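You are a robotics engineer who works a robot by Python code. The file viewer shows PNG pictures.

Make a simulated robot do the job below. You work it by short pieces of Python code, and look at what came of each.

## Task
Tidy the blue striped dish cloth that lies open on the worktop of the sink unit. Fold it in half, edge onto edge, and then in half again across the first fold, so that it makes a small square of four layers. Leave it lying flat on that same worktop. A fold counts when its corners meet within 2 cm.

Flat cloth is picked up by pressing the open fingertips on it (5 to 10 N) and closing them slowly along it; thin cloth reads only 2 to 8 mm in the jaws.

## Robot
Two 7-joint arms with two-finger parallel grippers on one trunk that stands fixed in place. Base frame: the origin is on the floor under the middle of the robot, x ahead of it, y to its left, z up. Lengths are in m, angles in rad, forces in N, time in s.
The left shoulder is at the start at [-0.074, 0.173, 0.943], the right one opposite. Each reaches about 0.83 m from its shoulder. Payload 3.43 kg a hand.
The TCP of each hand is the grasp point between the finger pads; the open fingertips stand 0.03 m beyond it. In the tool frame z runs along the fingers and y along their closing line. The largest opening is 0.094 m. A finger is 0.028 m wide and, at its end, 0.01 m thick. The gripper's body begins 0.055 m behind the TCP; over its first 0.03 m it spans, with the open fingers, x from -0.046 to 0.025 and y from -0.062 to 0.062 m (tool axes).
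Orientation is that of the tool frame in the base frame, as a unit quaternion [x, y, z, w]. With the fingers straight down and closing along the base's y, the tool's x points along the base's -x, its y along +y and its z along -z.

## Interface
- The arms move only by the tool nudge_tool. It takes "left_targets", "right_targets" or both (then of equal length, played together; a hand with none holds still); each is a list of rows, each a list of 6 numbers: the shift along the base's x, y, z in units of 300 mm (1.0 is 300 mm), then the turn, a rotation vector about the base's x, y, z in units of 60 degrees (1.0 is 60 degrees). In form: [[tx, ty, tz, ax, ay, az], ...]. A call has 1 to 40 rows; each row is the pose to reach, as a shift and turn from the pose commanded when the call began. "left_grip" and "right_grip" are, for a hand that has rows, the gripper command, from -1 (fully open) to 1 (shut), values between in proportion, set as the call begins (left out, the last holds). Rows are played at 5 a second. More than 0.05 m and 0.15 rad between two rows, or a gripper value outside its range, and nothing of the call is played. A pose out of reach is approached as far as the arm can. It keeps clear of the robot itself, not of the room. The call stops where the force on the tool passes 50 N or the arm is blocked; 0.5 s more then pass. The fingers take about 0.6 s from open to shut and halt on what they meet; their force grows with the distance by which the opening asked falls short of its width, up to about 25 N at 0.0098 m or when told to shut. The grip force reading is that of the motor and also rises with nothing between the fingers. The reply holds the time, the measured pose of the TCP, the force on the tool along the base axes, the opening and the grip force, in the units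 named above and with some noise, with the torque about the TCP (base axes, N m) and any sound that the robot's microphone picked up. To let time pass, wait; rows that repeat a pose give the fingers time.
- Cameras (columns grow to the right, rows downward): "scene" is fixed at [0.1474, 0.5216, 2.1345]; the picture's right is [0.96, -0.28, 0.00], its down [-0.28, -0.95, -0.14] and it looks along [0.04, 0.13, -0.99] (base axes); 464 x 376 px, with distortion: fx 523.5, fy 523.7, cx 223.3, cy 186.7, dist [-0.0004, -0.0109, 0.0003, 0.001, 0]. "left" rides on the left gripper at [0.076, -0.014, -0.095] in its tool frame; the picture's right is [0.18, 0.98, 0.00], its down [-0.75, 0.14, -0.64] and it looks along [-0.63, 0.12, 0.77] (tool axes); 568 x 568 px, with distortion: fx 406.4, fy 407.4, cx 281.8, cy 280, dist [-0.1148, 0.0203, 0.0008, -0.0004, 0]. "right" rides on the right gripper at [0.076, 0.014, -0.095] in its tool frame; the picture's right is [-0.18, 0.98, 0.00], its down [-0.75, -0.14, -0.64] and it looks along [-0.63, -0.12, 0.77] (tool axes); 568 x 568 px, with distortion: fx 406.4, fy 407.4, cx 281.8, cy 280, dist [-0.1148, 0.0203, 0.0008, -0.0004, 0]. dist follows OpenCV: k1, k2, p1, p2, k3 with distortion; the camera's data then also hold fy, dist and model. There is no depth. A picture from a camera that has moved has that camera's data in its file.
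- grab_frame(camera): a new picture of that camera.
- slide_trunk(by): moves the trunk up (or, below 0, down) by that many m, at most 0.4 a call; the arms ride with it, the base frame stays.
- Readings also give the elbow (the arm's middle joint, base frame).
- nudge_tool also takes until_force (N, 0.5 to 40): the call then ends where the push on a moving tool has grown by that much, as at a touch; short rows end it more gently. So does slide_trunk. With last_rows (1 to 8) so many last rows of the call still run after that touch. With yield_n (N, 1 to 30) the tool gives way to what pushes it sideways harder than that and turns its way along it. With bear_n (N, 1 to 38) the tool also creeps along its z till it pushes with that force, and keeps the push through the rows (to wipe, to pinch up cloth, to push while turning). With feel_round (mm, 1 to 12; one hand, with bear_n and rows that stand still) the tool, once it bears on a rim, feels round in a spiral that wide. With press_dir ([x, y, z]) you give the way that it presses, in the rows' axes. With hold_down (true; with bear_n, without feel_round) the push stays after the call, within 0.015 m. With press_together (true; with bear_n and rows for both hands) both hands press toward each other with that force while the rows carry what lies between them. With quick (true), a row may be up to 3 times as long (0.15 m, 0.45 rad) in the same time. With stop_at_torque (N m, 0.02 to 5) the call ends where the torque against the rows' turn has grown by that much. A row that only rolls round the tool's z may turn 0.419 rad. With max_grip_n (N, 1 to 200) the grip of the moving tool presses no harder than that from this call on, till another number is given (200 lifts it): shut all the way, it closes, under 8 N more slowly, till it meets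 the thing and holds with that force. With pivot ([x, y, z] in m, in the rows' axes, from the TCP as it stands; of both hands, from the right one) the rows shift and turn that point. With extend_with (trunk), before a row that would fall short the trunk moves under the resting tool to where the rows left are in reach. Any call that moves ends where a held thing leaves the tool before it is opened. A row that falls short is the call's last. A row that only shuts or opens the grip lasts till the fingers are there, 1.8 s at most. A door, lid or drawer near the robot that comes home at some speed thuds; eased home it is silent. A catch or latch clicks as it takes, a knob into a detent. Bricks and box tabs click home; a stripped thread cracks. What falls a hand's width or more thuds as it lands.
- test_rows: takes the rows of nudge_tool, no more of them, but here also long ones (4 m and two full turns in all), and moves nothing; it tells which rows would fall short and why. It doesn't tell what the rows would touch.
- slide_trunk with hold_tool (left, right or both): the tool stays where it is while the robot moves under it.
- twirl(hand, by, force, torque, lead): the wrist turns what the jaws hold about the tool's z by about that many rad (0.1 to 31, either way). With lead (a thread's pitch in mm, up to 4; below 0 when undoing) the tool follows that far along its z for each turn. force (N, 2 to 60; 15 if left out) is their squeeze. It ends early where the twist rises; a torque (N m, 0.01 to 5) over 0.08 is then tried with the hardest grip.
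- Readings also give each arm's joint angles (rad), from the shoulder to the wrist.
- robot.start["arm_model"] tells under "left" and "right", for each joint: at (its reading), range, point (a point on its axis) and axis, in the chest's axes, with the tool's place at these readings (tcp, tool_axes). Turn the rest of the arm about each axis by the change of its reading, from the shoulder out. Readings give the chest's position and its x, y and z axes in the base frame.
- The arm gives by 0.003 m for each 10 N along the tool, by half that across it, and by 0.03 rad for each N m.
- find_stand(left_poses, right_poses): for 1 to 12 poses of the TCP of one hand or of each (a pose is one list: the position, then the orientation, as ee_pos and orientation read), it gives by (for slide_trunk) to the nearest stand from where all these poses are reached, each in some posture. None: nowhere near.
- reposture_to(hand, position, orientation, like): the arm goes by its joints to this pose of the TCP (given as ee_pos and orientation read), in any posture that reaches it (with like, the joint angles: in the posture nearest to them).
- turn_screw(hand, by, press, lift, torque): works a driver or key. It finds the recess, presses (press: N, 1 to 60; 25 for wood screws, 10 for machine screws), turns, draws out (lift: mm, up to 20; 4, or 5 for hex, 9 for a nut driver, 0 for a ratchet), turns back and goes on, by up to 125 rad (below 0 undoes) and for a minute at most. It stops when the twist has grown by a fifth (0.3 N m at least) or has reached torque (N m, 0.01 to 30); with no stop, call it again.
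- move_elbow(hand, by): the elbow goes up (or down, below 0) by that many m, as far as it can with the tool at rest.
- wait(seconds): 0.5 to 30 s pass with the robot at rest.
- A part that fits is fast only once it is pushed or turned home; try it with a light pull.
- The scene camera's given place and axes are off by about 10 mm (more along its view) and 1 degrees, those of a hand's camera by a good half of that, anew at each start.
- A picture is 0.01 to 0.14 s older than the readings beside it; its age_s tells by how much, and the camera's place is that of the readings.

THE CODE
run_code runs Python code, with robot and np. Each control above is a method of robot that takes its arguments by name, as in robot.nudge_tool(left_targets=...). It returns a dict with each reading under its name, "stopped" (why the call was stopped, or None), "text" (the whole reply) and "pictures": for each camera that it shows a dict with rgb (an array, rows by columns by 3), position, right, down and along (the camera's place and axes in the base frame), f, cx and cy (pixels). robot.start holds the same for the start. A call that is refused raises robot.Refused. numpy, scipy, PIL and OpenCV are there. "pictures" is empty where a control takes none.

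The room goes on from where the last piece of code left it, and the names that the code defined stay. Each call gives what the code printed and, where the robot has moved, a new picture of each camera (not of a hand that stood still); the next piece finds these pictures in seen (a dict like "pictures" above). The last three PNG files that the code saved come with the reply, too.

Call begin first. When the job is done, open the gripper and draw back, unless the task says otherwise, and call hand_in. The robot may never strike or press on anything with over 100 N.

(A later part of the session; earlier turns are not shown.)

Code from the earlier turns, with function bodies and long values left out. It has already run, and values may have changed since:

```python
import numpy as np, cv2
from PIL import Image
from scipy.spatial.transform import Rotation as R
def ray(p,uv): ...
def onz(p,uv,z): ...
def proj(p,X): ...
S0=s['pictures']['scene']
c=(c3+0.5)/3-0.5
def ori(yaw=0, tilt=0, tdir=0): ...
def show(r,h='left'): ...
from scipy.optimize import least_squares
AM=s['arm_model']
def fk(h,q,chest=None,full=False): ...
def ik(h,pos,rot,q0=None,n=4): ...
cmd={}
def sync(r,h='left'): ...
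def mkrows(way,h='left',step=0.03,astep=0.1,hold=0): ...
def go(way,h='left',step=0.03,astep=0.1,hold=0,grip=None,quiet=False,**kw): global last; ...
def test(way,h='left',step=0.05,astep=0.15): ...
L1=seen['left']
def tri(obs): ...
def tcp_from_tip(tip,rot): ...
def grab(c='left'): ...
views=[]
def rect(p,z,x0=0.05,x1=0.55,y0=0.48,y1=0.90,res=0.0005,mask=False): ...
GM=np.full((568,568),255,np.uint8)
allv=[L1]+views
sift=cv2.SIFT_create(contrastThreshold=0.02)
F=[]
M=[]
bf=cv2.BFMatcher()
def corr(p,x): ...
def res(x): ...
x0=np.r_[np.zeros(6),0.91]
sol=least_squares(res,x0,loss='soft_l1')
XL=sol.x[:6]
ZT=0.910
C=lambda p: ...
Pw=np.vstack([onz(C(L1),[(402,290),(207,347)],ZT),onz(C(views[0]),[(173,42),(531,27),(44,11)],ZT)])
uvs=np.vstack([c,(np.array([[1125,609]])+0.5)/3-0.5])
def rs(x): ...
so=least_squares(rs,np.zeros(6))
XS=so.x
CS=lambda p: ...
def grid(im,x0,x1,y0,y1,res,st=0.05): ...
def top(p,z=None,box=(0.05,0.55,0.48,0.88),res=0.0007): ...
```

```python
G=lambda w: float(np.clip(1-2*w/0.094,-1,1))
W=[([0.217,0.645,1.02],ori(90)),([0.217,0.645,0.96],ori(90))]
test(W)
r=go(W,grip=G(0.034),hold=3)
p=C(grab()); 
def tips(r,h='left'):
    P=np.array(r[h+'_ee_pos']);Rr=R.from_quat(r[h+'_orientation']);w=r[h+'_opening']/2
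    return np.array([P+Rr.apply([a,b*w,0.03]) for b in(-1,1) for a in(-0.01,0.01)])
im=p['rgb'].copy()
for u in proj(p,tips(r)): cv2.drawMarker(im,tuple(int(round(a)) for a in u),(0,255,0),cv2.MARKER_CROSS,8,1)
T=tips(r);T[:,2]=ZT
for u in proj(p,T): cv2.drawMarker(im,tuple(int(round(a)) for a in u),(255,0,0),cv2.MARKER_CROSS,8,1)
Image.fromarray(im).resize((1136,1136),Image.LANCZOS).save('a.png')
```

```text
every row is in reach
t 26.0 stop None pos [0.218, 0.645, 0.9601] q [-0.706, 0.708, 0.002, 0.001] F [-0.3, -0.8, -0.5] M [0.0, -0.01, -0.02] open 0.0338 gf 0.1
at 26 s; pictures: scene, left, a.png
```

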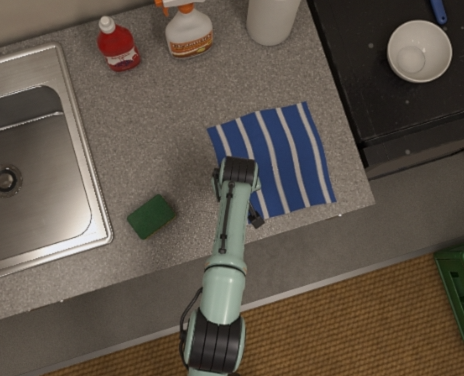

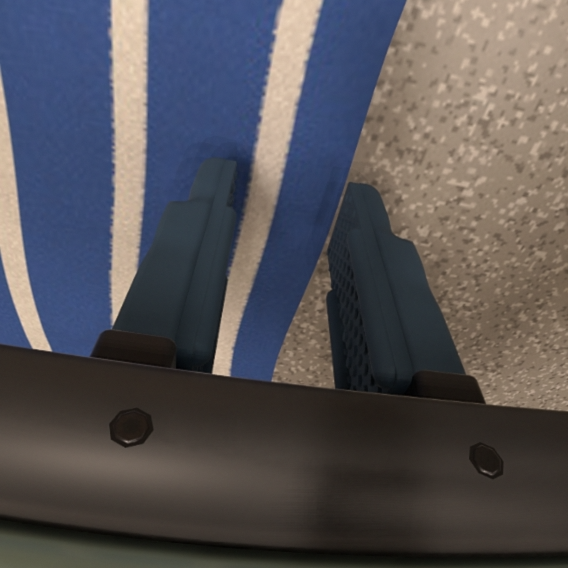

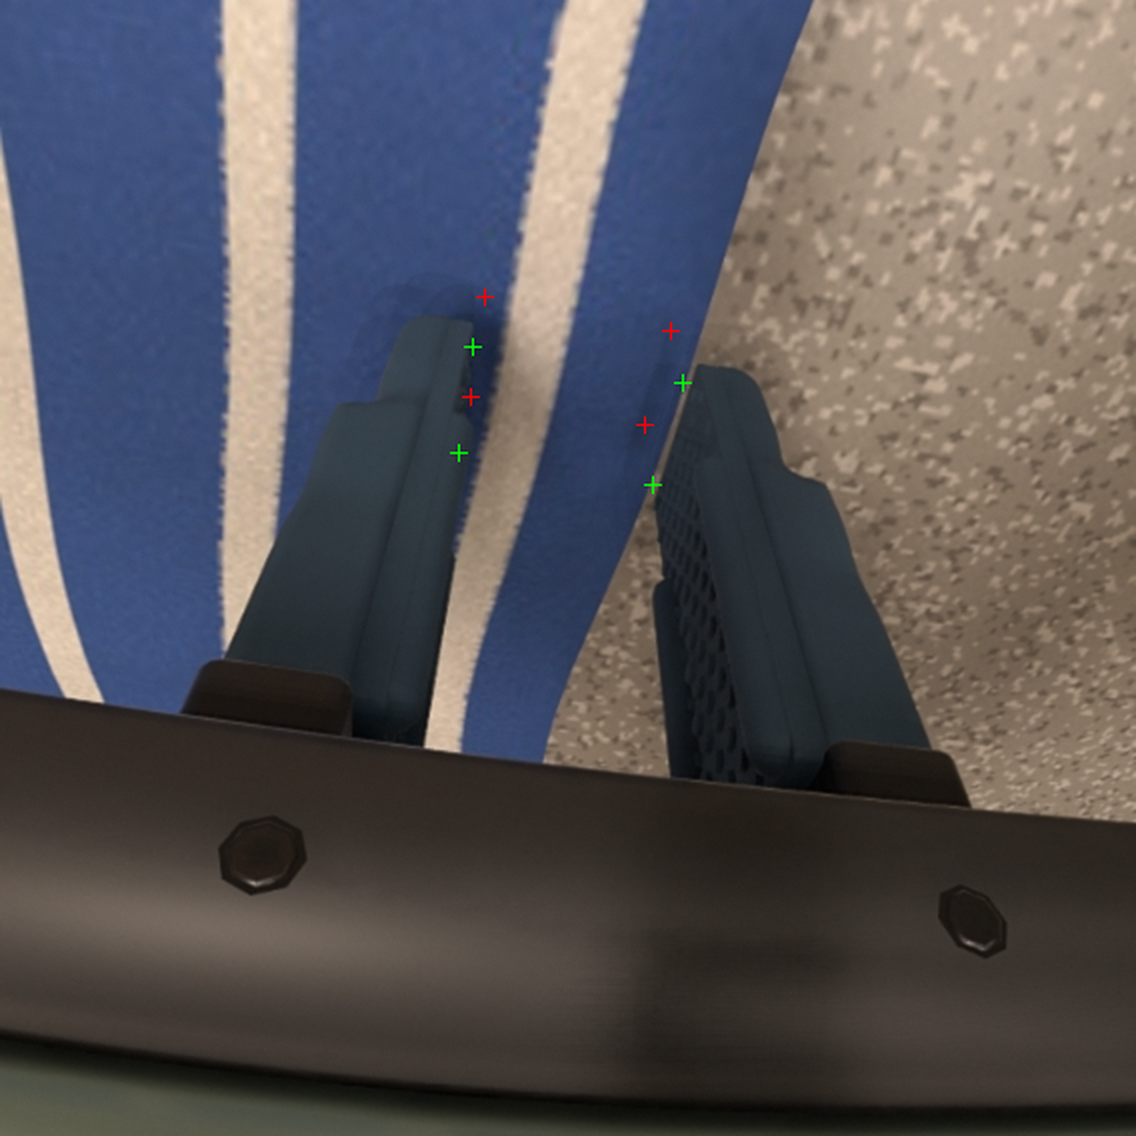

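```python
r=go([([0.2205,0.645,0.952],ori(90))],hold=1)
r=go([([0.2205,0.645,0.93],ori(90))],step=0.002,until_force=3)
print(r['text'])
r=robot.nudge_tool(left_targets=[[0]*6]*5,bear_n=7);show(r);last=r;sync(r)
print(r['text'])
```

```text
t 26.7 stop None pos [0.2196, 0.645, 0.9516] q [-0.705, 0.709, 0.001, 0.0] F [0.3, -0.7, -0.3] M [0.0, -0.03, 0.01] open 0.0338 gf 0.0
t 28.8 stop stopped in row 8 (left hand): the force on the tool changed by as much as was asked; the commanded pose now lies on the row's line, as far along as the tool got pos [0.2219, 0.645, 0.942] q [-0.705, 0.709, 0.003, 0.0] F [0.4, 0.1, 0.4] M [0.01, 0.02, 0.01] open 0.0338 gf 0.0
err 0.012081390648431063 ["left joints allow a turn about the tool's z of: [3.84, -2.967]", "stopped in row 8 (left hand): the force on the tool changed by as much as was asked; the commanded pose now lies on the row's line, as far along as the tool got"]
time: 28.8
left_ee_pos: [0.2219, 0.645, 0.942]
left_orientation: [-0.705, 0.709, 0.003, 0.0]
left_force: [0.4, 0.1, 0.4]
left_moment: [0.01, 0.02, 0.01]
left_opening: 0.0338
left_grasp_force: 0.0
left_joint angles: [0.826, 0.463, -0.325, 1.292, 0.054, 1.061, 0.445]
left_elbow: [0.0999, 0.3952, 1.2596]
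right_ee_pos: [0.2976, 0.009, 1.2295]
right_orientation: [-0.001, 1.0, 0.0, 0.001]
right_force: [-0.3, -0.2, -0.6]
right_moment: [0.0, -0.01, -0.05]
right_opening: 0.0944
right_grasp_force: 0.1
right_joint angles: [-0.768, 0.283, 0.063, 1.367, -0.312, 1.696, 0.808]
right_elbow: [0.0911, -0.1933, 1.3644]
left joints allow a turn about the tool's z of: [3.84, -2.967]
trunk travel left (down, up): [-0.332, 0.003]
chest position: [-0.0518, 0.0001, 1.061]
chest axes: [[0.9973, 0.0, -0.0735], [0.0, 1.0, 0.0001], [0.0735, -0.0001, 0.9973]]
stopped in row 8 (left hand): the force on the tool changed by as much as was asked; the commanded pose now lies on the row's line, as far along as the tool got
t 30.0 stop None pos [0.2219, 0.6451, 0.9416] q [-0.706, 0.709, 0.003, 0.0] F [0.4, 0.2, 6.0] M [-0.03, 0.08, 0.0] open 0.0338 gf 0.2
time: 30.0
left_ee_pos: [0.2219, 0.6451, 0.9416]
left_orientation: [-0.706, 0.709, 0.003, 0.0]
left_force: [0.4, 0.2, 6.0]
left_mean force: [0.29, -0.08, 5.69]
left_moment: [-0.03, 0.08, 0.0]
left_opening: 0.0338
left_grasp_force: 0.2
left_joint angles: [0.826, 0.464, -0.326, 1.292, 0.054, 1.059, 0.445]
left_elbow: [0.1028, 0.3959, 1.2579]
right_ee_pos: [0.2975, 0.0085, 1.2294]
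right_orientation: [-0.001, 1.0, 0.0, 0.001]
right_force: [0.9, 0.1, -0.3]
right_mean force: [-0.27, -0.13, 0.02]
right_moment: [0.01, 0.01, -0.02]
right_opening: 0.0944
right_grasp_force: 0.0
right_joint angles: [-0.768, 0.283, 0.063, 1.368, -0.312, 1.696, 0.808]
right_elbow: [0.0911, -0.1933, 1.3644]
left joints allow a turn about the tool's z of: [3.84, -2.967]
trunk travel left (down, up): [-0.332, 0.003]
chest position: [-0.0519, -0.0003, 1.0611]
chest axes: [[0.9973, 0.0, -0.0734], [0.0, 1.0, 0.0005], [0.0734, -0.0004, 0.9973]]
at 30 s; pictures: scene, left
```

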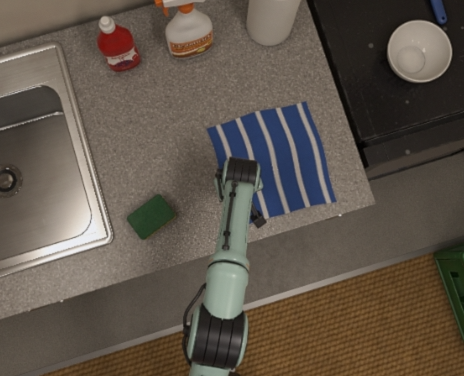

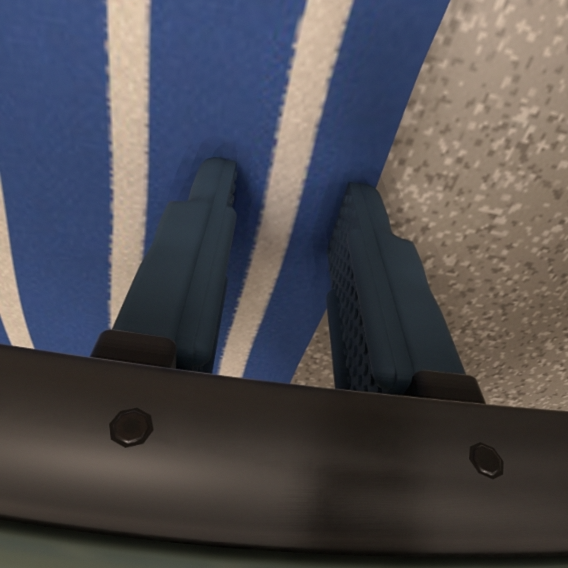

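```python
ims=[]
def close_slow(h,w0,bear=7,stepw=0.006,pics=False,**kw):
    global last
    ws=list(np.arange(w0-stepw,0.004,-stepw))+[0]
    for w in ws:
        r=robot.nudge_tool(**{h+'_targets':[[0]*6]*(2 if w>0 else 4),h+'_grip':G(w)},bear_n=bear,**kw);show(r,h);last=r
        if pics: ims.append(grab(h)['rgb'])
    sync(r,h); return r
r=close_slow('left',0.034,pics=True)
Image.fromarray(np.hstack([i[60:400,130:450] for i in ims])).save('a.png')
```

```text
t 30.8 stop None pos [0.2217, 0.6452, 0.9416] q [-0.706, 0.708, 0.001, 0.001] F [-0.5, -0.3, 5.3] M [-0.02, 0.11, 0.0] open 0.0279 gf 0.1
t 31.6 stop None pos [0.2217, 0.6452, 0.9416] q [-0.706, 0.708, 0.003, 0.001] F [0.8, -0.8, 6.2] M [-0.02, 0.07, 0.01] open 0.0221 gf 0.1
t 32.5 stop None pos [0.2216, 0.6454, 0.9416] q [-0.706, 0.708, 0.0, -0.001] F [0.0, -0.4, 6.6] M [0.06, 0.03, 0.02] open 0.0162 gf 0.4
t 33.3 stop None pos [0.2216, 0.6454, 0.9416] q [-0.706, 0.708, 0.001, -0.001] F [-0.5, 0.2, 6.3] M [0.02, 0.09, -0.03] open 0.0108 gf 1.4
t 34.4 stop stopped in row 2 (left hand): the held thing left the tool; the commanded pose is now the measured one pos [0.222, 0.6451, 0.9419] q [-0.705, 0.709, 0.002, 0.0] F [0.4, -0.2, 1.3] M [0.05, 0.0, 0.0] open 0.0034 gf 1.2
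t 36.0 stop None pos [0.2221, 0.645, 0.9417] q [-0.706, 0.709, 0.002, 0.002] F [0.3, -0.4, 7.5] M [0.0, 0.08, 0.02] open 0.0021 gf 25.0
at 36 s; pictures: scene, left, a.png
```

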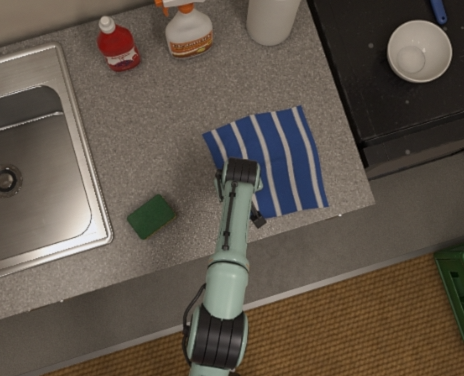

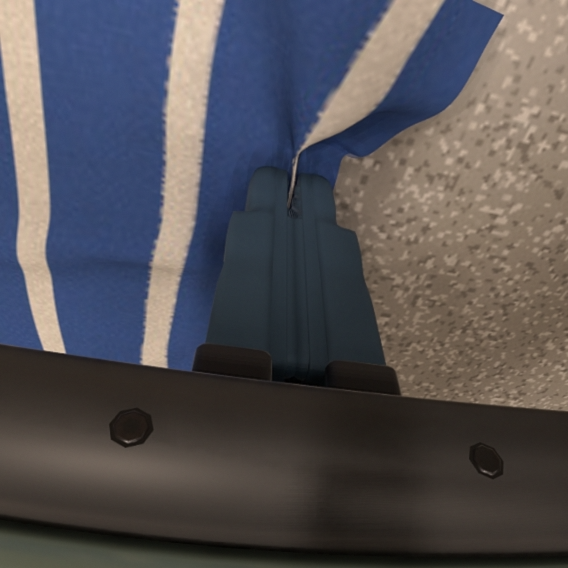

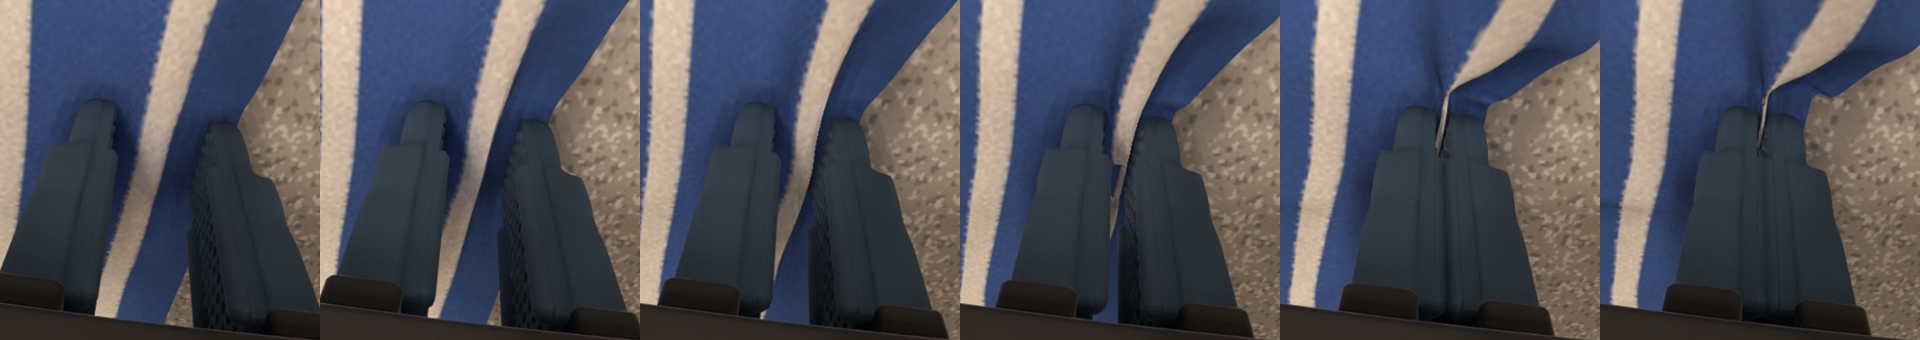

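```python
r=go([([0.222,0.645,0.952],ori(90))],step=0.004)
r=go([([0.152,0.627,0.952],ori(90))],step=0.006,hold=2)
Image.fromarray(top(CS(grab('scene')),box=(-0.1,0.55,0.45,0.9),res=0.0007)).save('t.png')
```

```text
t 37.0 stop None pos [0.2231, 0.6442, 0.949] q [-0.705, 0.709, 0.001, 0.001] F [-0.3, 0.6, 0.2] M [0.02, 0.01, 0.02] open 0.0021 gf 24.9
t 40.2 stop None pos [0.1525, 0.6267, 0.9489] q [0.708, -0.706, -0.001, 0.001] F [-1.1, 0.3, -0.3] M [-0.01, 0.0, 0.0] open 0.0021 gf 24.7
at 40 s; pictures: scene, left, t.png
```

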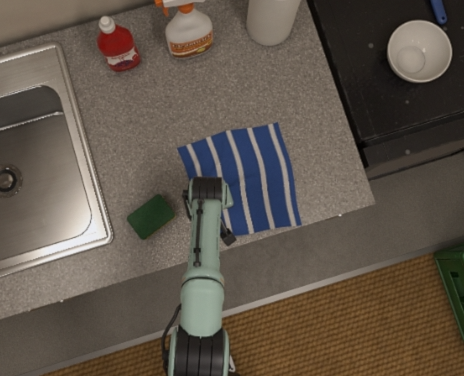

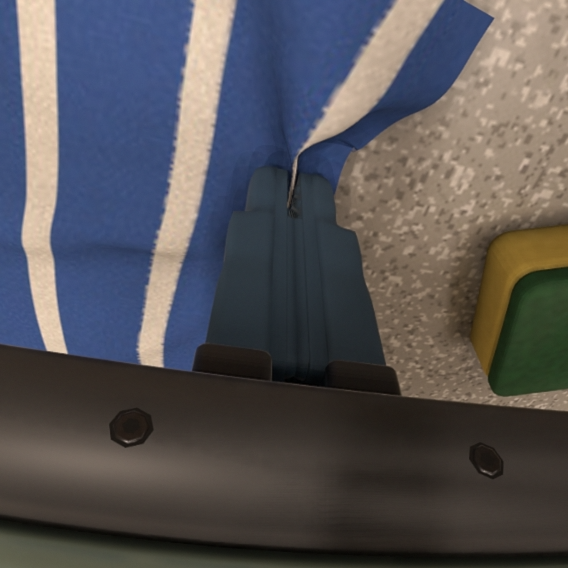

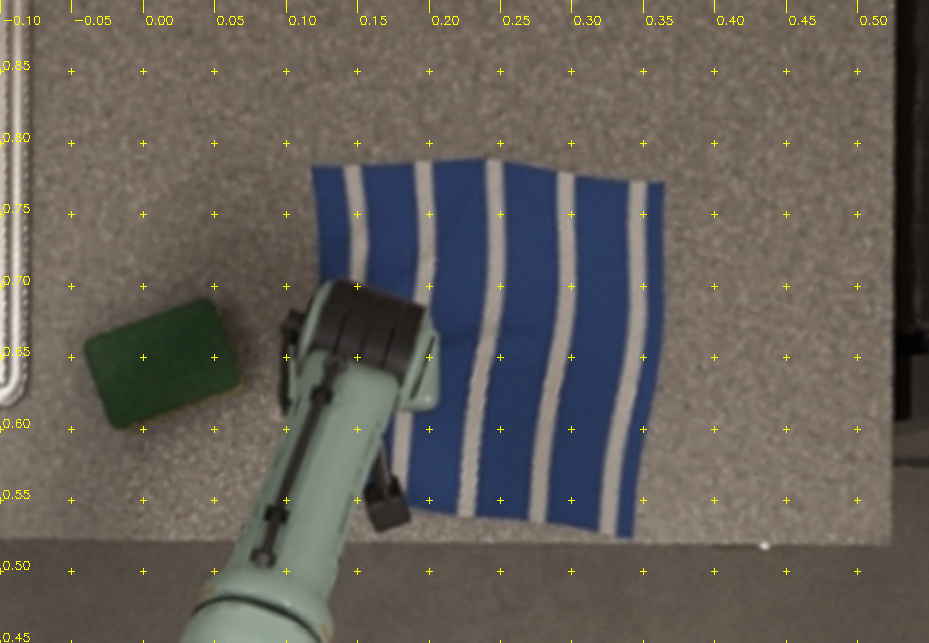

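```python
r=go([([0.162,0.627,1.005],ori(90))],step=0.008,hold=3)
def zoom(p,box,k=4):
    x0,y0,x1,y1=box
    return np.array(Image.fromarray(p['rgb'][y0:y1,x0:x1]).resize(((x1-x0)*k,(y1-y0)*k),Image.LANCZOS))
Image.fromarray(zoom(grab('scene'),(120,90,350,280))).save('t.png')
```

```text
t 42.2 stop None pos [0.1627, 0.6266, 1.0017] q [0.708, -0.706, -0.001, 0.001] F [-0.9, 0.1, -0.1] M [0.01, 0.01, -0.01] open 0.0021 gf 25.3
at 42 s; pictures: scene, left, t.png
```

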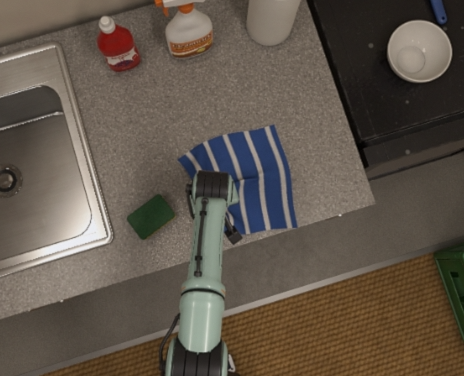

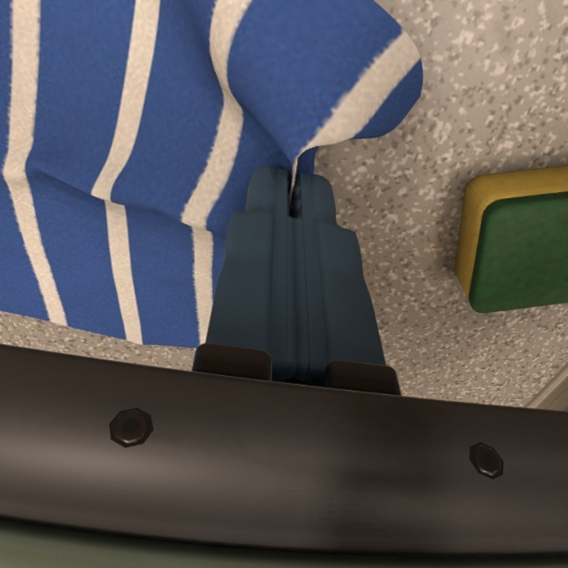

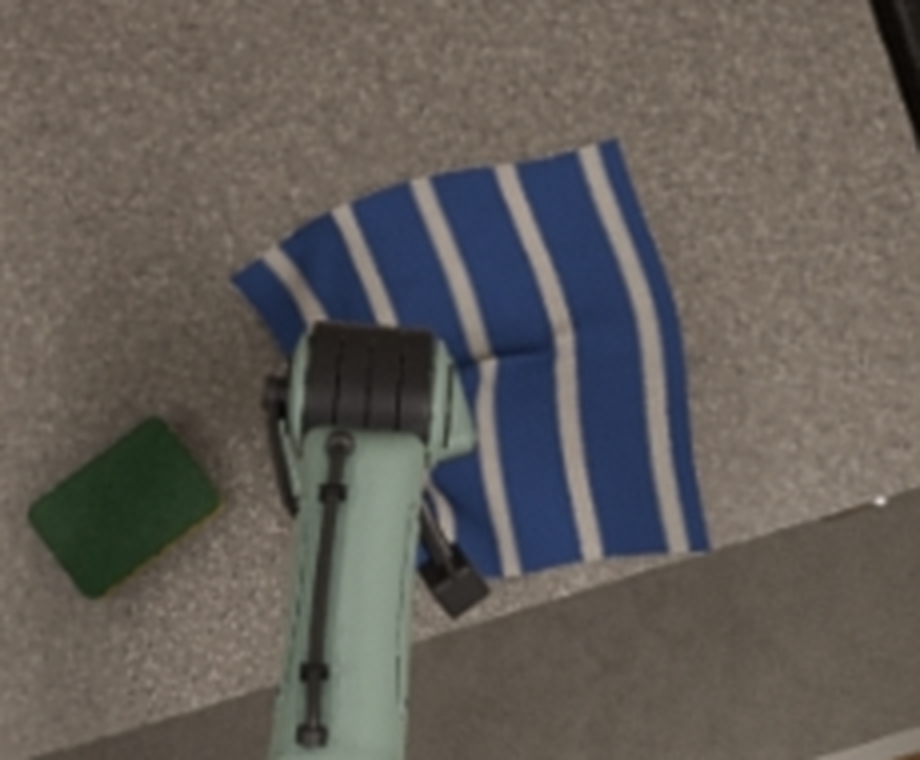

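```python
r=go([([0.142,0.627,0.950],ori(90))],step=0.006,hold=2)
a=grab()['rgb']
r=go([([0.142,0.627,0.950],ori(90))],hold=3,grip=G(0.04))
b=grab()['rgb']
r=go([([0.142,0.627,1.0],ori(90))],step=0.01)
c_=grab()['rgb']
r=go([([0.10,0.64,1.15],ori(30))],hold=2,grip=-1)
Image.fromarray(np.hstack([a,b,c_])).save('a.png')
Image.fromarray(np.hstack([top(CS(grab('scene')),box=(0.0,0.45,0.45,0.9),res=0.0006),top(C(grab()),box=(0.0,0.45,0.45,0.9),res=0.0006)])).save('t.png')
```

```text
t 45.0 stop None pos [0.1423, 0.6264, 0.9466] q [0.708, -0.706, -0.001, 0.001] F [-0.3, 0.9, -0.3] M [0.02, -0.02, 0.01] open 0.0021 gf 25.5
t 46.2 stop None pos [0.1423, 0.6266, 0.9466] q [0.708, -0.706, -0.001, 0.001] F [0.7, -0.4, 0.1] M [0.01, -0.02, 0.02] open 0.0404 gf 0.1
t 47.7 stop None pos [0.1433, 0.6263, 0.9972] q [0.708, -0.706, -0.001, 0.001] F [-0.2, -0.5, 0.7] M [-0.01, -0.03, 0.02] open 0.0404 gf 0.1
t 50.4 stop None pos [0.1, 0.6397, 1.1459] q [-0.261, 0.965, 0.0, 0.001] F [-0.7, -0.4, 0.0] M [0.02, -0.01, -0.02] open 0.094 gf 0.1
at 50 s; pictures: scene, left, a.png, t.png
```

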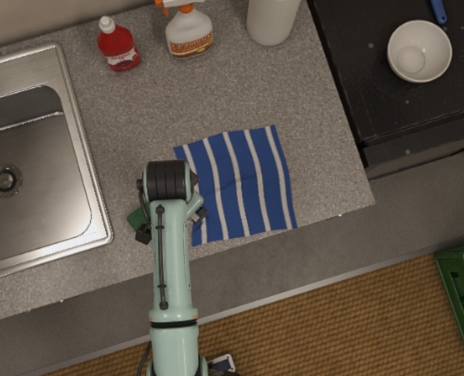

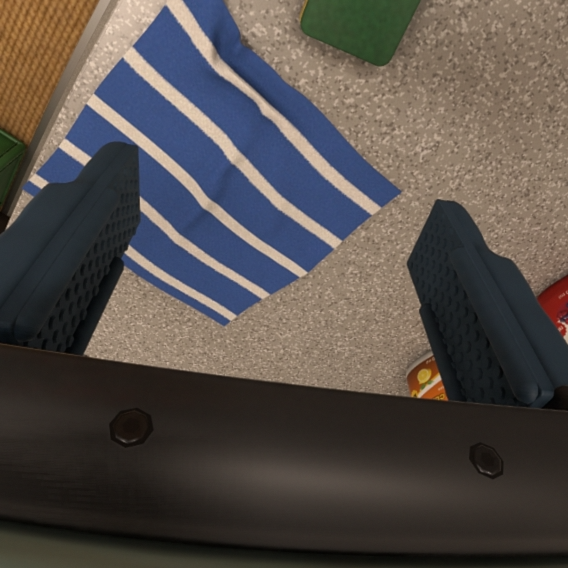

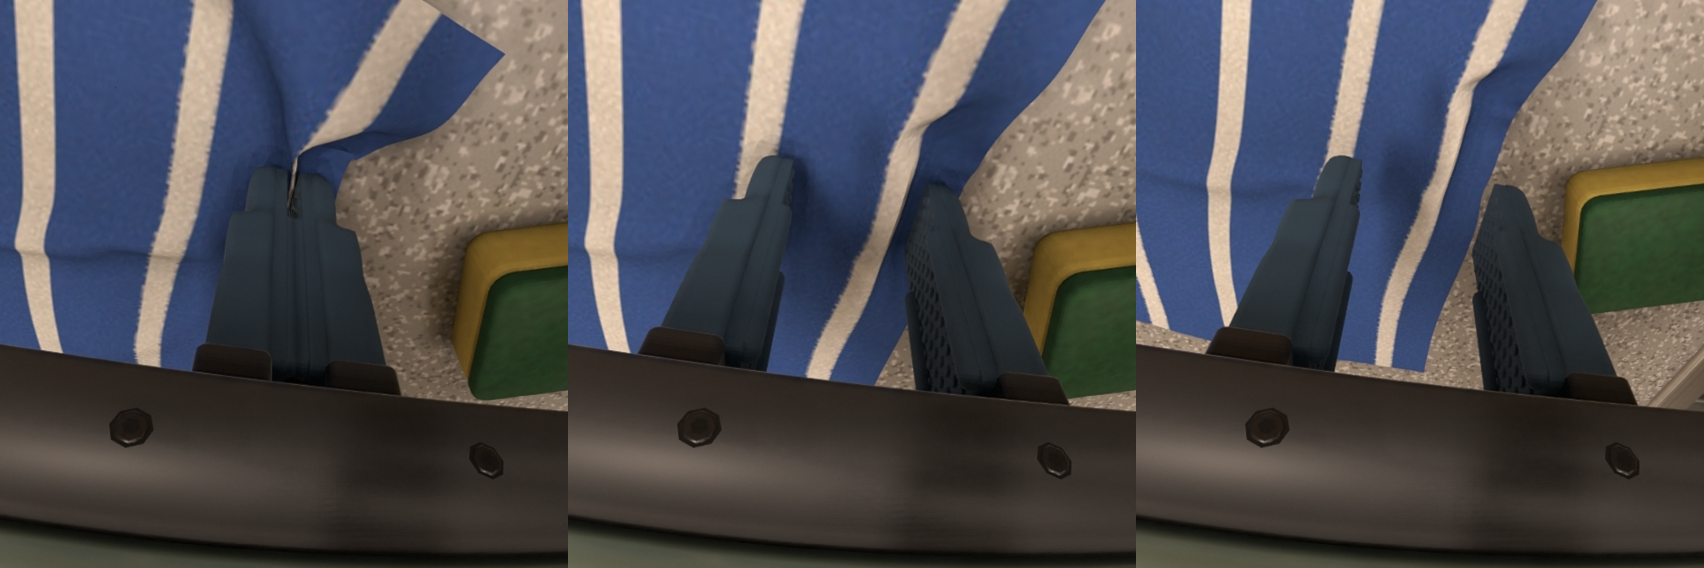

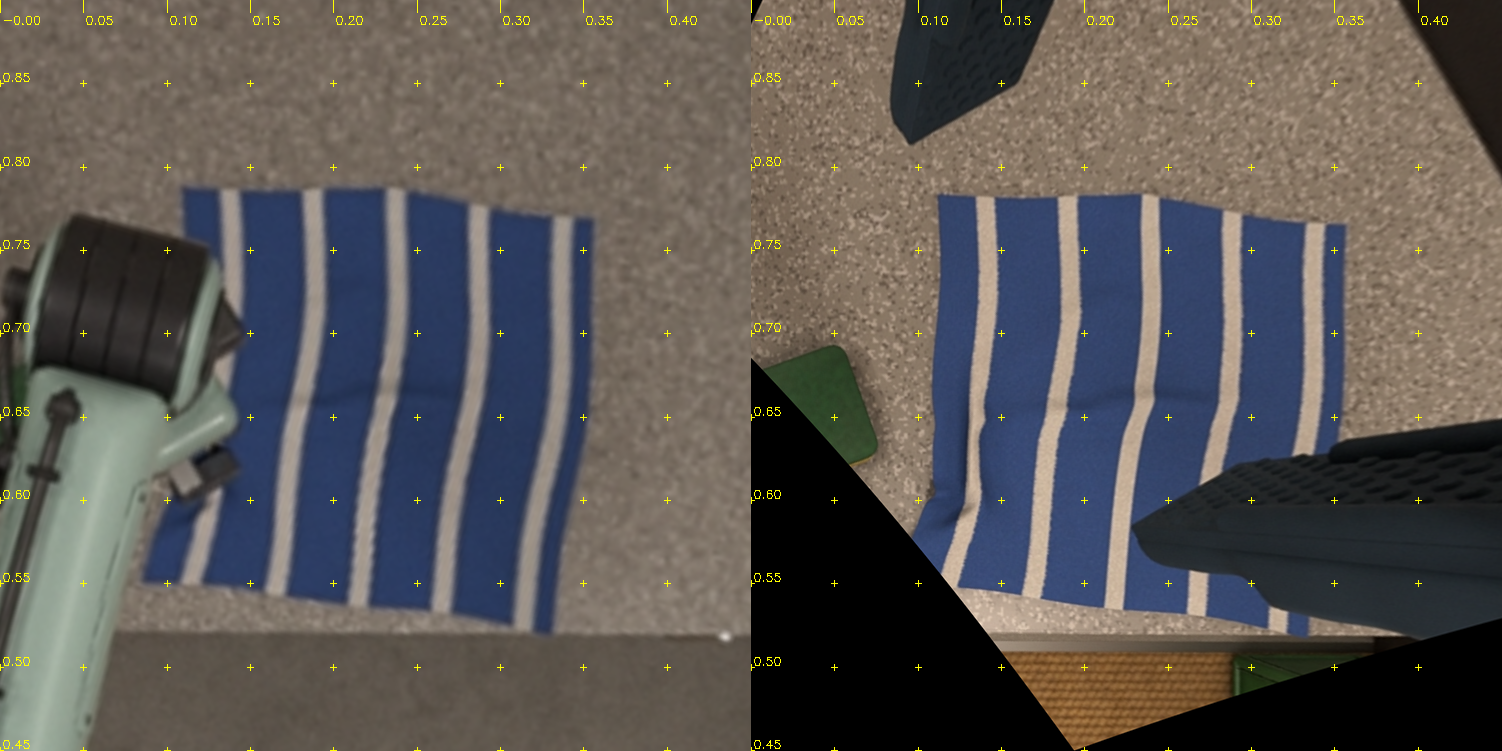

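```python
CH=(np.array(last['chest position']),np.array(last['chest axes']).T)
def caps(h,q):
    p,A,pp=fk(h,q,full=True)
    z=A[:,2]
    return [(pp[1],pp[3],0.048),(pp[3],pp[4],0.048),(pp[4],pp[5],0.038),(pp[5],p-0.10*z,0.045),(p-0.075*z-0.045*A[:,1],p-0.075*z+0.045*A[:,1],0.035),(p-0.11*z,p-0.10*z+0.08*A[:,0],0.025)]
ts=np.linspace(0,1,9)[:,None]
def clear(qL,qR):
    best=9
    for a0,a1,ra in caps('left',qL):
        A_=a0+(a1-a0)*ts
        for b0,b1,rb in caps('right',qR):
            B_=b0+(b1-b0)*ts
            best=min(best,np.linalg.norm(A_[:,None]-B_[None],axis=2).min()-ra-rb)
    return best
def family(h,pos,rot,n=25,seed=0):
    lo,hi=np.array(AM[h]['range']).T; Rt=rot.as_matrix(); out=[]; rng=np.random.default_rng(seed)
    def f(q):
        p,A=fk(h,q); return np.r_[p-pos,0.3*R.from_matrix(A@Rt.T).as_rotvec()]
    for i in range(n):
        r=least_squares(f,rng.uniform(lo*0.7+0.05,hi*0.7),bounds=(lo+0.05,hi-0.05),max_nfev=50)
        if np.linalg.norm(r.fun)<1e-3: out.append(r.x)
    return out
def tippose(x,y,dz,yaw,tilt,td):
    rot=ori(yaw,tilt,td); return tcp_from_tip([x,y,ZT+0.002+dz+0.010*np.sin(np.radians(abs(tilt)))],rot),rot
pL,rL=tippose(0.128,0.772,0,86,5,86)
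FL_=family('left',pL,rL)
for q in sorted(FL_,key=lambda q:fk('left',q,full=True)[2][3][0]): print('L',q.round(2),fk('left',q,full=True)[2][3].round(3))
for td,tilt in((83,45),(95,45),(95,55)):
    pR,rR=tippose(0.104,0.56,0,td+180,tilt,td)
    FR_=family('right',pR,rR,n=20)
    print(td,tilt,len(FR_))
    sc=sorted([(clear(a,b),i,j) for i,a in enumerate(FL_) for j,b in enumerate(FR_)],reverse=True)
    for s_,i,j in sc[:2]: print(round(s_,3),FL_[i].round(2),FR_[j].round(2),fk('right',FR_[j],full=True)[2][3].round(3))
```

```text
L [-1.46 -0.89 -1.98  0.75  2.14 -1.42 -2.64] [-0.01   0.485  1.149]
L [-1.47 -0.88 -2.01  0.75  2.17 -1.41 -2.64] [-0.009  0.484  1.151]
L [ 1.6   0.8   0.84  0.75 -0.72  1.34  0.43] [0.004 0.479 1.166]
L [ 1.58  0.79  0.76  0.75  2.49 -1.32 -2.73] [0.009 0.477 1.169]
L [-1.6  -0.76 -2.51  0.75 -0.54  1.3   0.38] [0.016 0.475 1.174]
L [-1.6  -0.76 -2.52  0.75 -0.54  1.29  0.38] [0.016 0.474 1.174]
L [ 1.43  0.72  0.32  0.75 -0.29  1.26  0.29] [0.033 0.469 1.181]
L [ 1.33  0.71  0.07  0.75 -0.09  1.24  0.22] [0.047 0.465 1.184]
L [ 1.25  0.71 -0.12  0.75  0.06  1.24  0.16] [0.058 0.462 1.184]
L [ 1.22  0.71 -0.21  0.75  0.12  1.25  0.13] [0.063 0.461 1.183]
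L [ 1.14  0.73 -0.4   0.75  0.28  1.26  0.08] [0.074 0.459 1.181]
L [ 1.08  0.75 -0.56  0.75  0.41  1.27  0.03] [0.084 0.457 1.177]
L [-2.08 -0.76  2.51  0.75  0.47  1.28  0.01] [0.088 0.456 1.175]
L [ 1.05  0.77 -0.67  0.75  0.5   1.29 -0.  ] [0.09  0.455 1.174]
L [-2.03 -1.38  0.48  0.75  2.52  1.95 -0.04] [0.099 0.474 1.038]
L [ 0.89  1.01 -1.51  0.75 -1.88 -1.51  2.95] [0.129 0.453 1.128]
83 45 10
0.013 [-1.46 -0.89 -1.98  0.75  2.14 -1.42 -2.64] [-1.17  1.43  0.45  1.   -1.05  0.45 -2.61] [0.097 0.108 1.169]
0.013 [-1.46 -0.89 -1.98  0.75  2.14 -1.42 -2.64] [-1.13  1.45  0.56  1.   -1.2   0.51 -2.55] [0.108 0.106 1.161]
95 45 10
0.046 [-1.46 -0.89 -1.98  0.75  2.14 -1.42 -2.64] [-0.95  1.6   0.95  0.94 -1.33  0.65 -2.94] [0.147 0.098 1.115]
0.046 [-1.46 -0.89 -1.98  0.75  2.14 -1.42 -2.64] [-0.95  1.59  0.93  0.94 -1.31  0.64 -2.95] [0.146 0.098 1.117]
95 55 10
0.055 [-1.46 -0.89 -1.98  0.75  2.14 -1.42 -2.64] [-0.95  1.47  0.68  1.14 -1.42  0.27 -2.64] [0.156 0.084 1.144]
0.055 [-1.46 -0.89 -1.98  0.75  2.14 -1.42 -2.64] [-0.83  1.6   0.97  1.14  1.44 -0.46  0.51] [0.178 0.078 1.104]
at 50 s; pictures: none, as the robot has not moved
```

```python
_go=go
def go(way,h='left',**kw):
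    r=_go(way,h,**kw)
    if kw.get('hold',0)>=1 and np.linalg.norm(r[h+'_force'])<3: sync(r,h)
    return r
sync(last)
pL,rL=tippose(0.130,0.771,0.04,88,8,88)
W=[(pL+[0,-0.02,0.05],rL),(pL,rL)]
test(W)
r=go(W,hold=2,grip=G(0.028))
print(r['left_joint angles'],r['left_elbow'])
for td,tilt in((83,45),(95,40),(95,45),(95,55),(105,45)):
    for yw in(0,180):
        pR,rR=tippose(0.104,0.56,0,td+yw,tilt,td)
        print(td,tilt,yw,robot.find_stand(right_poses=[list(pR)+list(rR.as_quat())])['by'])
```

```text
every row is in reach
t 53.7 stop None pos [0.1307, 0.7664, 0.9844] q [-0.69, 0.721, 0.048, 0.048] F [0.0, 0.5, 0.2] M [0.01, 0.0, 0.0] open 0.0277 gf 0.0
[1.096, 0.646, -0.436, 0.787, 0.258, 1.257, 0.113] [0.0769, 0.4474, 1.2083]
83 45 0 None
83 45 180 None
95 40 0 None
95 40 180 None
95 45 0 0.0
95 45 180 0.0
95 55 0 0.0
95 55 180 0.0
105 45 0 None
105 45 180 None
at 54 s; pictures: scene, left
```

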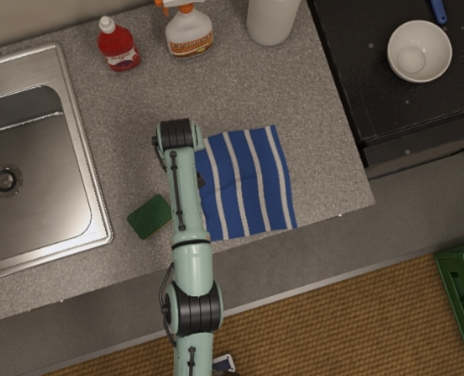

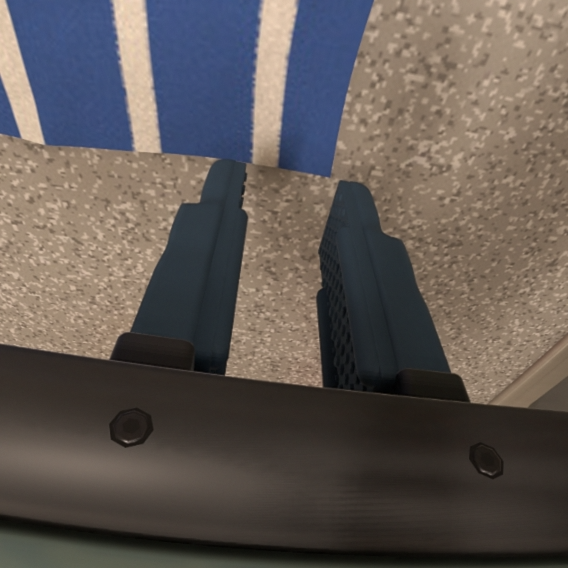

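```python
pL2=pL+[0,-0.01,0.06]
r=go([(pL2,rL)],hold=1)
e,qL=ik('left',pL2,rL,[1.6,0.8,0.85,0.85,-0.72,1.34,0.43],n=1);print(e,qL,fk('left',qL,full=True)[2][3])
r=robot.reposture_to(hand='left',position=[float(a) for a in pL2],orientation=[float(a) for a in rL.as_quat()],like=[float(a) for a in qL]);show(r);sync(r);last=r
print(r['left_joint angles'],r['left_elbow'])
pR,rR=tippose(0.20,0.42,0.10,275,50,95)
for q in family('right',pR,rR,n=20): print(q.round(2),fk('right',q,full=True)[2][3].round(3),round(clear(r['left_joint angles'],q),3))
print(test([(pR,rR)],'right')['text'] is None)
```

```text
t 54.7 stop None pos [0.1286, 0.7589, 1.0428] q [-0.693, 0.718, 0.049, 0.048] F [-1.0, 0.1, 1.0] M [0.03, 0.02, 0.02] open 0.0277 gf 0.0
0.004847042142586408 [ 1.623   0.5909  0.7827  0.7998 -0.5884  1.3922  0.4522] [0.0051 0.45   1.2265]
t 57.3 stop None pos [0.1297, 0.7561, 1.0421] q [-0.692, 0.718, 0.049, 0.051] F [0.5, 0.0, -0.2] M [0.0, 0.03, -0.05] open 0.0277 gf 0.1
[1.564, 0.606, 0.7, 0.731, -0.546, 1.422, 0.419] [0.0131, 0.45, 1.2196]
[ 1.65 -0.97  2.51  1.56  1.44  0.69  1.51] [0.038 0.036 1.299] 0.093
[-0.5   1.13  0.95  1.56 -1.19  0.51 -2.95] [ 0.239 -0.055  1.211] 0.093
[ 1.43 -1.19  2.1   1.56 -1.42 -0.99 -1.63] [-0.019  0.079  1.263] 0.093
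[-1.22  0.88 -0.2   1.56 -2.08 -0.44 -1.48] [0.096 0.001 1.305] 0.093
[-0.4   1.31  1.21  1.56 -1.48  0.73 -2.86] [ 0.264 -0.055  1.157] 0.093
[ 1.64 -0.97  2.51  1.57  1.44  0.69  1.5 ] [0.037 0.036 1.3  ] 0.092
[-1.57  1.03 -0.76  1.56  1.53  0.78  1.49] [0.019 0.049 1.291] 0.093
[-0.66  0.98  0.65  1.56  2.44 -0.33 -0.12] [ 0.204 -0.047  1.255] 0.093
[-0.84  0.9   0.37  1.56 -0.    0.27  2.47] [ 0.168 -0.034  1.281] 0.092
[ 1.43 -1.18  2.11  1.56  1.72  0.99  1.51] [-0.019  0.078  1.263] 0.093
[-0.58  1.04  0.78  1.56  2.18 -0.4   0.06] [ 0.22  -0.052  1.237] 0.093
[-0.36  1.43  1.36  1.56 -1.61  0.87 -2.85] [ 0.271 -0.05   1.121] 0.093
[ 1.5  -1.09  2.26  1.56  1.62  0.87  1.49] [0.002 0.062 1.281] 0.093
every row is in reach
False
at 57 s; pictures: scene, left
```

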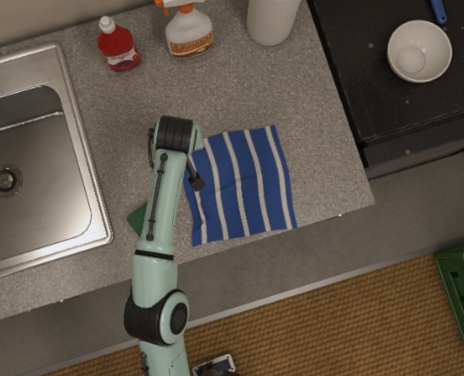

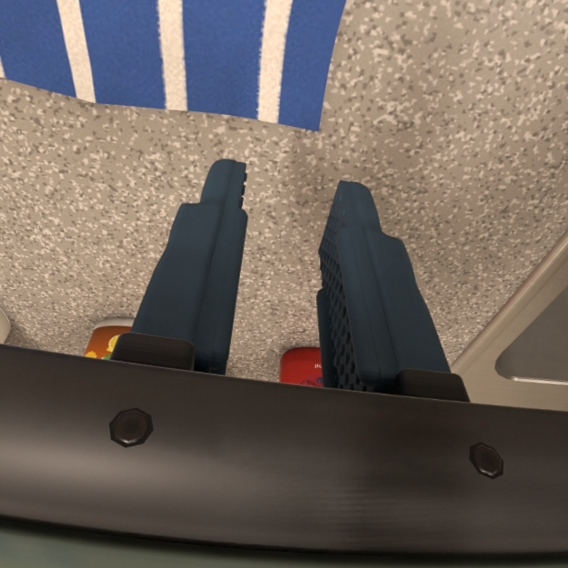

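```python
r=robot.reposture_to(hand='right',position=[float(a) for a in pR],orientation=[float(a) for a in rR.as_quat()],like=[-0.5,1.13,0.95,1.56,1.95,-0.51,0.2]);show(r,'right');sync(r,'right');last=r
print(r['text'])
```

```text
t 60.8 stop None pos [0.2016, 0.3968, 1.0384] q [0.614, 0.667, 0.285, -0.31] F [0.4, -0.7, 0.6] M [0.01, 0.01, -0.02] open 0.0944 gf 0.1
time: 60.8
left_ee_pos: [0.1292, 0.757, 1.0429]
left_orientation: [-0.692, 0.718, 0.049, 0.051]
left_force: [0.9, -0.2, 0.5]
left_moment: [0.01, 0.0, 0.0]
left_opening: 0.0277
left_grasp_force: 0.0
left_joint angles: [1.566, 0.604, 0.7, 0.737, -0.545, 1.419, 0.419]
left_elbow: [0.0147, 0.4519, 1.2205]
right_ee_pos: [0.2016, 0.3968, 1.0384]
right_orientation: [0.614, 0.667, 0.285, -0.31]
right_force: [0.4, -0.7, 0.6]
right_moment: [0.01, 0.01, -0.02]
right_opening: 0.0944
right_grasp_force: 0.1
right_joint angles: [-0.501, 1.126, 0.948, 1.566, 1.941, -0.513, 0.204]
right_elbow: [0.2411, -0.0544, 1.2108]
trunk travel left (down, up): [-0.332, 0.003]
chest position: [-0.0517, 0.0002, 1.0611]
chest axes: [[0.9973, 0.0, -0.0733], [0.0, 1.0, 0.0], [0.0733, 0.0, 0.9973]]
at 61 s; pictures: scene, right
```

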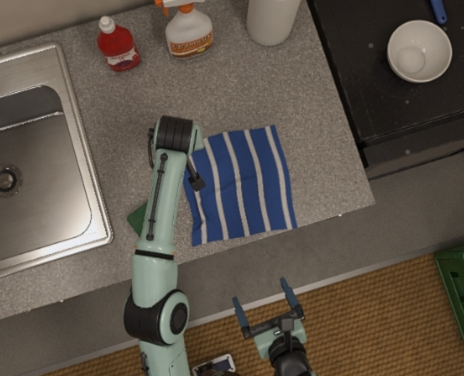

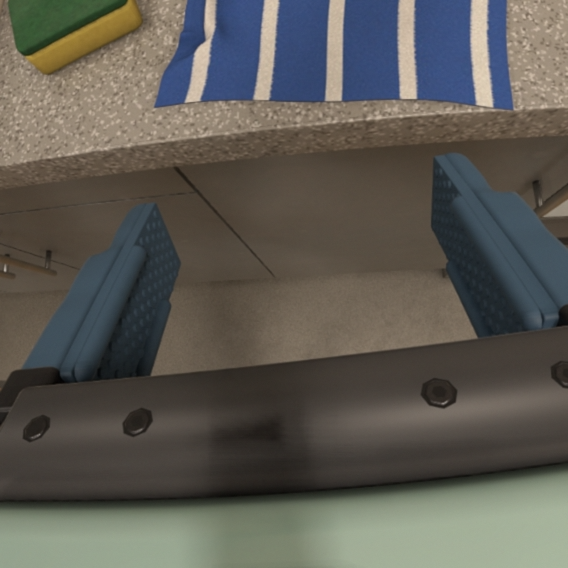

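```python
def mk2(wl,wr,step=0.02,astep=0.08,hold=0):
    out={'left':[],'right':[]}; prev=dict(cmd)
    for a,b in zip(wl,wr):
        n=1
        for h,(p,r) in(('left',a),('right',b)):
            n=max(n,int(np.ceil(max(np.linalg.norm(np.array(p)-prev[h][0])/step,(r*prev[h][1].inv()).magnitude()/astep)-1e-9)))
        for h,(p,r) in(('left',a),('right',b)):
            pp,rp=prev[h]; p=np.array(p); dv=(r*rp.inv()).as_rotvec()
            for i in range(1,n+1):
                pi=pp+(p-pp)*i/n; ri=R.from_rotvec(dv*i/n)*rp
                out[h].append([float(x) for x in list((pi-cmd[h][0])/0.3)+list((ri*cmd[h][1].inv()).as_rotvec()/np.radians(60))])
            prev[h]=(p,r)
    for h in out: out[h]+=[out[h][-1]]*hold
    return out,prev
def test2(wl,wr):
    o,_=mk2(wl,wr,0.05,0.15); r=robot.test_rows(left_targets=o['left'],right_targets=o['right']);print(len(o['left']),r['text'])
def go2(wl,wr,step=0.02,astep=0.08,hold=1,gl=None,gr=None,**kw):
    global last
    o,end=mk2(wl,wr,step,astep,hold); assert len(o['left'])<=40,len(o['left'])
    if gl is not None: kw['left_grip']=gl
    if gr is not None: kw['right_grip']=gr
    r=robot.nudge_tool(left_targets=o['left'],right_targets=o['right'],**kw); last=r
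    for h in('left','right'):
        show(r,h); print('   err',(np.array(r[h+'_ee_pos'])-end[h][0]).round(4),round((R.from_quat(r[h+'_orientation'])*end[h][1].inv()).magnitude(),3),r[h+'_joint angles']); sync(r,h)
    ex=[l for l in r['text'].split('\n') if not l.startswith(('left_','right_','chest','trunk t','time','left joints','right joints'))]
    if ex: print(ex)
    return r
def Lp(x,y,dz,tilt,td,yaw=88): return tippose(x,y,dz,yaw,tilt,td)
def Rp(x,y,dz,tilt,td,yaw=None): return tippose(x,y,dz,(td if yaw is None else yaw)+180,tilt,td)
wl=[Lp(0.13,0.765,0.07,12,88),Lp(0.13,0.771,0.0,10,88),Lp(0.16,0.77,0.045,15,80),Lp(0.225,0.765,0.075,22,70),Lp(0.29,0.76,0.045,25,70),Lp(0.33,0.755,0.005,25,70)]
wr=[Rp(0.11,0.54,0.05,50,95),Rp(0.104,0.56,0,48,95),Rp(0.135,0.555,0.045,52,92),Rp(0.205,0.548,0.075,58,85),Rp(0.27,0.54,0.045,63,80),Rp(0.31,0.535,0.005,65,78)]
test2(wl,wr)
```

```text
14 every row is in reach
at 61 s; pictures: scene
```

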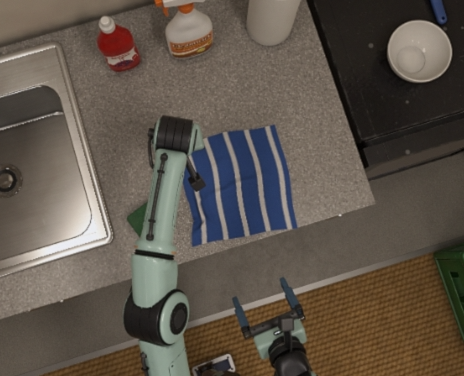

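```python
rv=[grab('right')]; lv=[grab('left')]
steps=[(Lp(0.33,0.755,0.04,27,70),Rp(0.31,0.535,0.04,65,78)),(Lp(0.225,0.765,0.08,22,70),Rp(0.205,0.548,0.08,58,85)),(Lp(0.16,0.77,0.06,15,80),Rp(0.135,0.555,0.06,52,92)),(Lp(0.13,0.771,0.03,10,88),Rp(0.104,0.56,0.03,48,95))]
for i,(a,b) in enumerate(steps):
    r=go2([a],[b],hold=2,gr=-1 if i<3 else G(0.028))
    rv.append(grab('right')); lv.append(grab('left'))
Image.fromarray(np.vstack([np.hstack([v['rgb'] for v in rv[1:4]]),np.hstack([v['rgb'] for v in lv[1:4]])])).save('v.png')
```

```text
t 63.5 stop None pos [0.3259, 0.7419, 0.9835] q [-0.678, 0.697, 0.102, 0.21] F [0.1, 0.3, -0.5] M [0.0, -0.02, 0.02] open 0.0277 gf 0.1
   err [ 0.0006 -0.0003  0.0002] 0.007 [1.194, 0.656, 0.567, 0.935, -0.808, 0.93, 0.918]
t 63.5 stop None pos [0.3048, 0.5095, 0.9731] q [0.654, 0.533, 0.418, -0.338] F [0.6, -0.1, 0.1] M [0.02, 0.01, -0.01] open 0.0944 gf 0.1
   err [ 0.0005  0.0011 -0.0006] 0.005 [-0.757, 1.435, 0.593, 1.004, 1.566, -0.134, 0.686]
t 65.5 stop None pos [0.2203, 0.7541, 1.0237] q [-0.679, 0.709, 0.082, 0.171] F [-0.5, -0.5, -0.7] M [0.01, 0.04, 0.04] open 0.0277 gf 0.1
   err [-0.0009 -0.0003  0.0001] 0.009 [1.506, 0.525, 0.705, 1.03, -0.618, 1.004, 0.66]
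t 65.5 stop None pos [0.2028, 0.5219, 1.0171] q [0.643, 0.591, 0.357, -0.332] F [0.4, 1.1, 0.0] M [0.01, -0.02, 0.0] open 0.0944 gf 0.2
   err [ 0.     -0.0008  0.0007] 0.01 [-0.834, 1.367, 0.759, 1.103, 1.751, -0.372, 0.485]
t 66.9 stop None pos [0.1593, 0.764, 1.0042] q [-0.689, 0.713, 0.078, 0.105] F [-0.3, 0.3, -0.1] M [0.01, 0.0, -0.02] open 0.0277 gf 0.1
   err [0.0006 0.0016 0.0006] 0.003 [1.571, 0.574, 0.675, 0.958, -0.572, 1.127, 0.534]
t 66.9 stop None pos [0.136, 0.5316, 0.9992] q [0.628, 0.644, 0.305, -0.313] F [-0.1, -0.8, -0.1] M [0.04, 0.0, -0.01] open 0.0944 gf 0.0
   err [0.0002 0.0002 0.0009] 0.01 [-0.906, 1.435, 0.85, 1.061, 1.843, -0.517, 0.323]
t 68.1 stop None pos [0.1286, 0.7662, 0.9741] q [-0.692, 0.717, 0.061, 0.064] F [0.6, 0.0, 0.3] M [0.0, -0.02, 0.01] open 0.0277 gf 0.0
   err [-0.0012  0.0004  0.0008] 0.003 [1.597, 0.639, 0.658, 0.915, -0.555, 1.182, 0.464]
t 68.1 stop None pos [0.1057, 0.5368, 0.9672] q [0.614, 0.676, 0.276, -0.299] F [0.5, 0.4, -0.2] M [-0.05, 0.0, -0.02] open 0.0276 gf 0.1
   err [-0.0002 -0.001  -0.0023] 0.009 [-0.949, 1.513, 0.881, 0.998, 1.878, -0.574, 0.22]
at 68 s; pictures: scene, right, left, v.png
```

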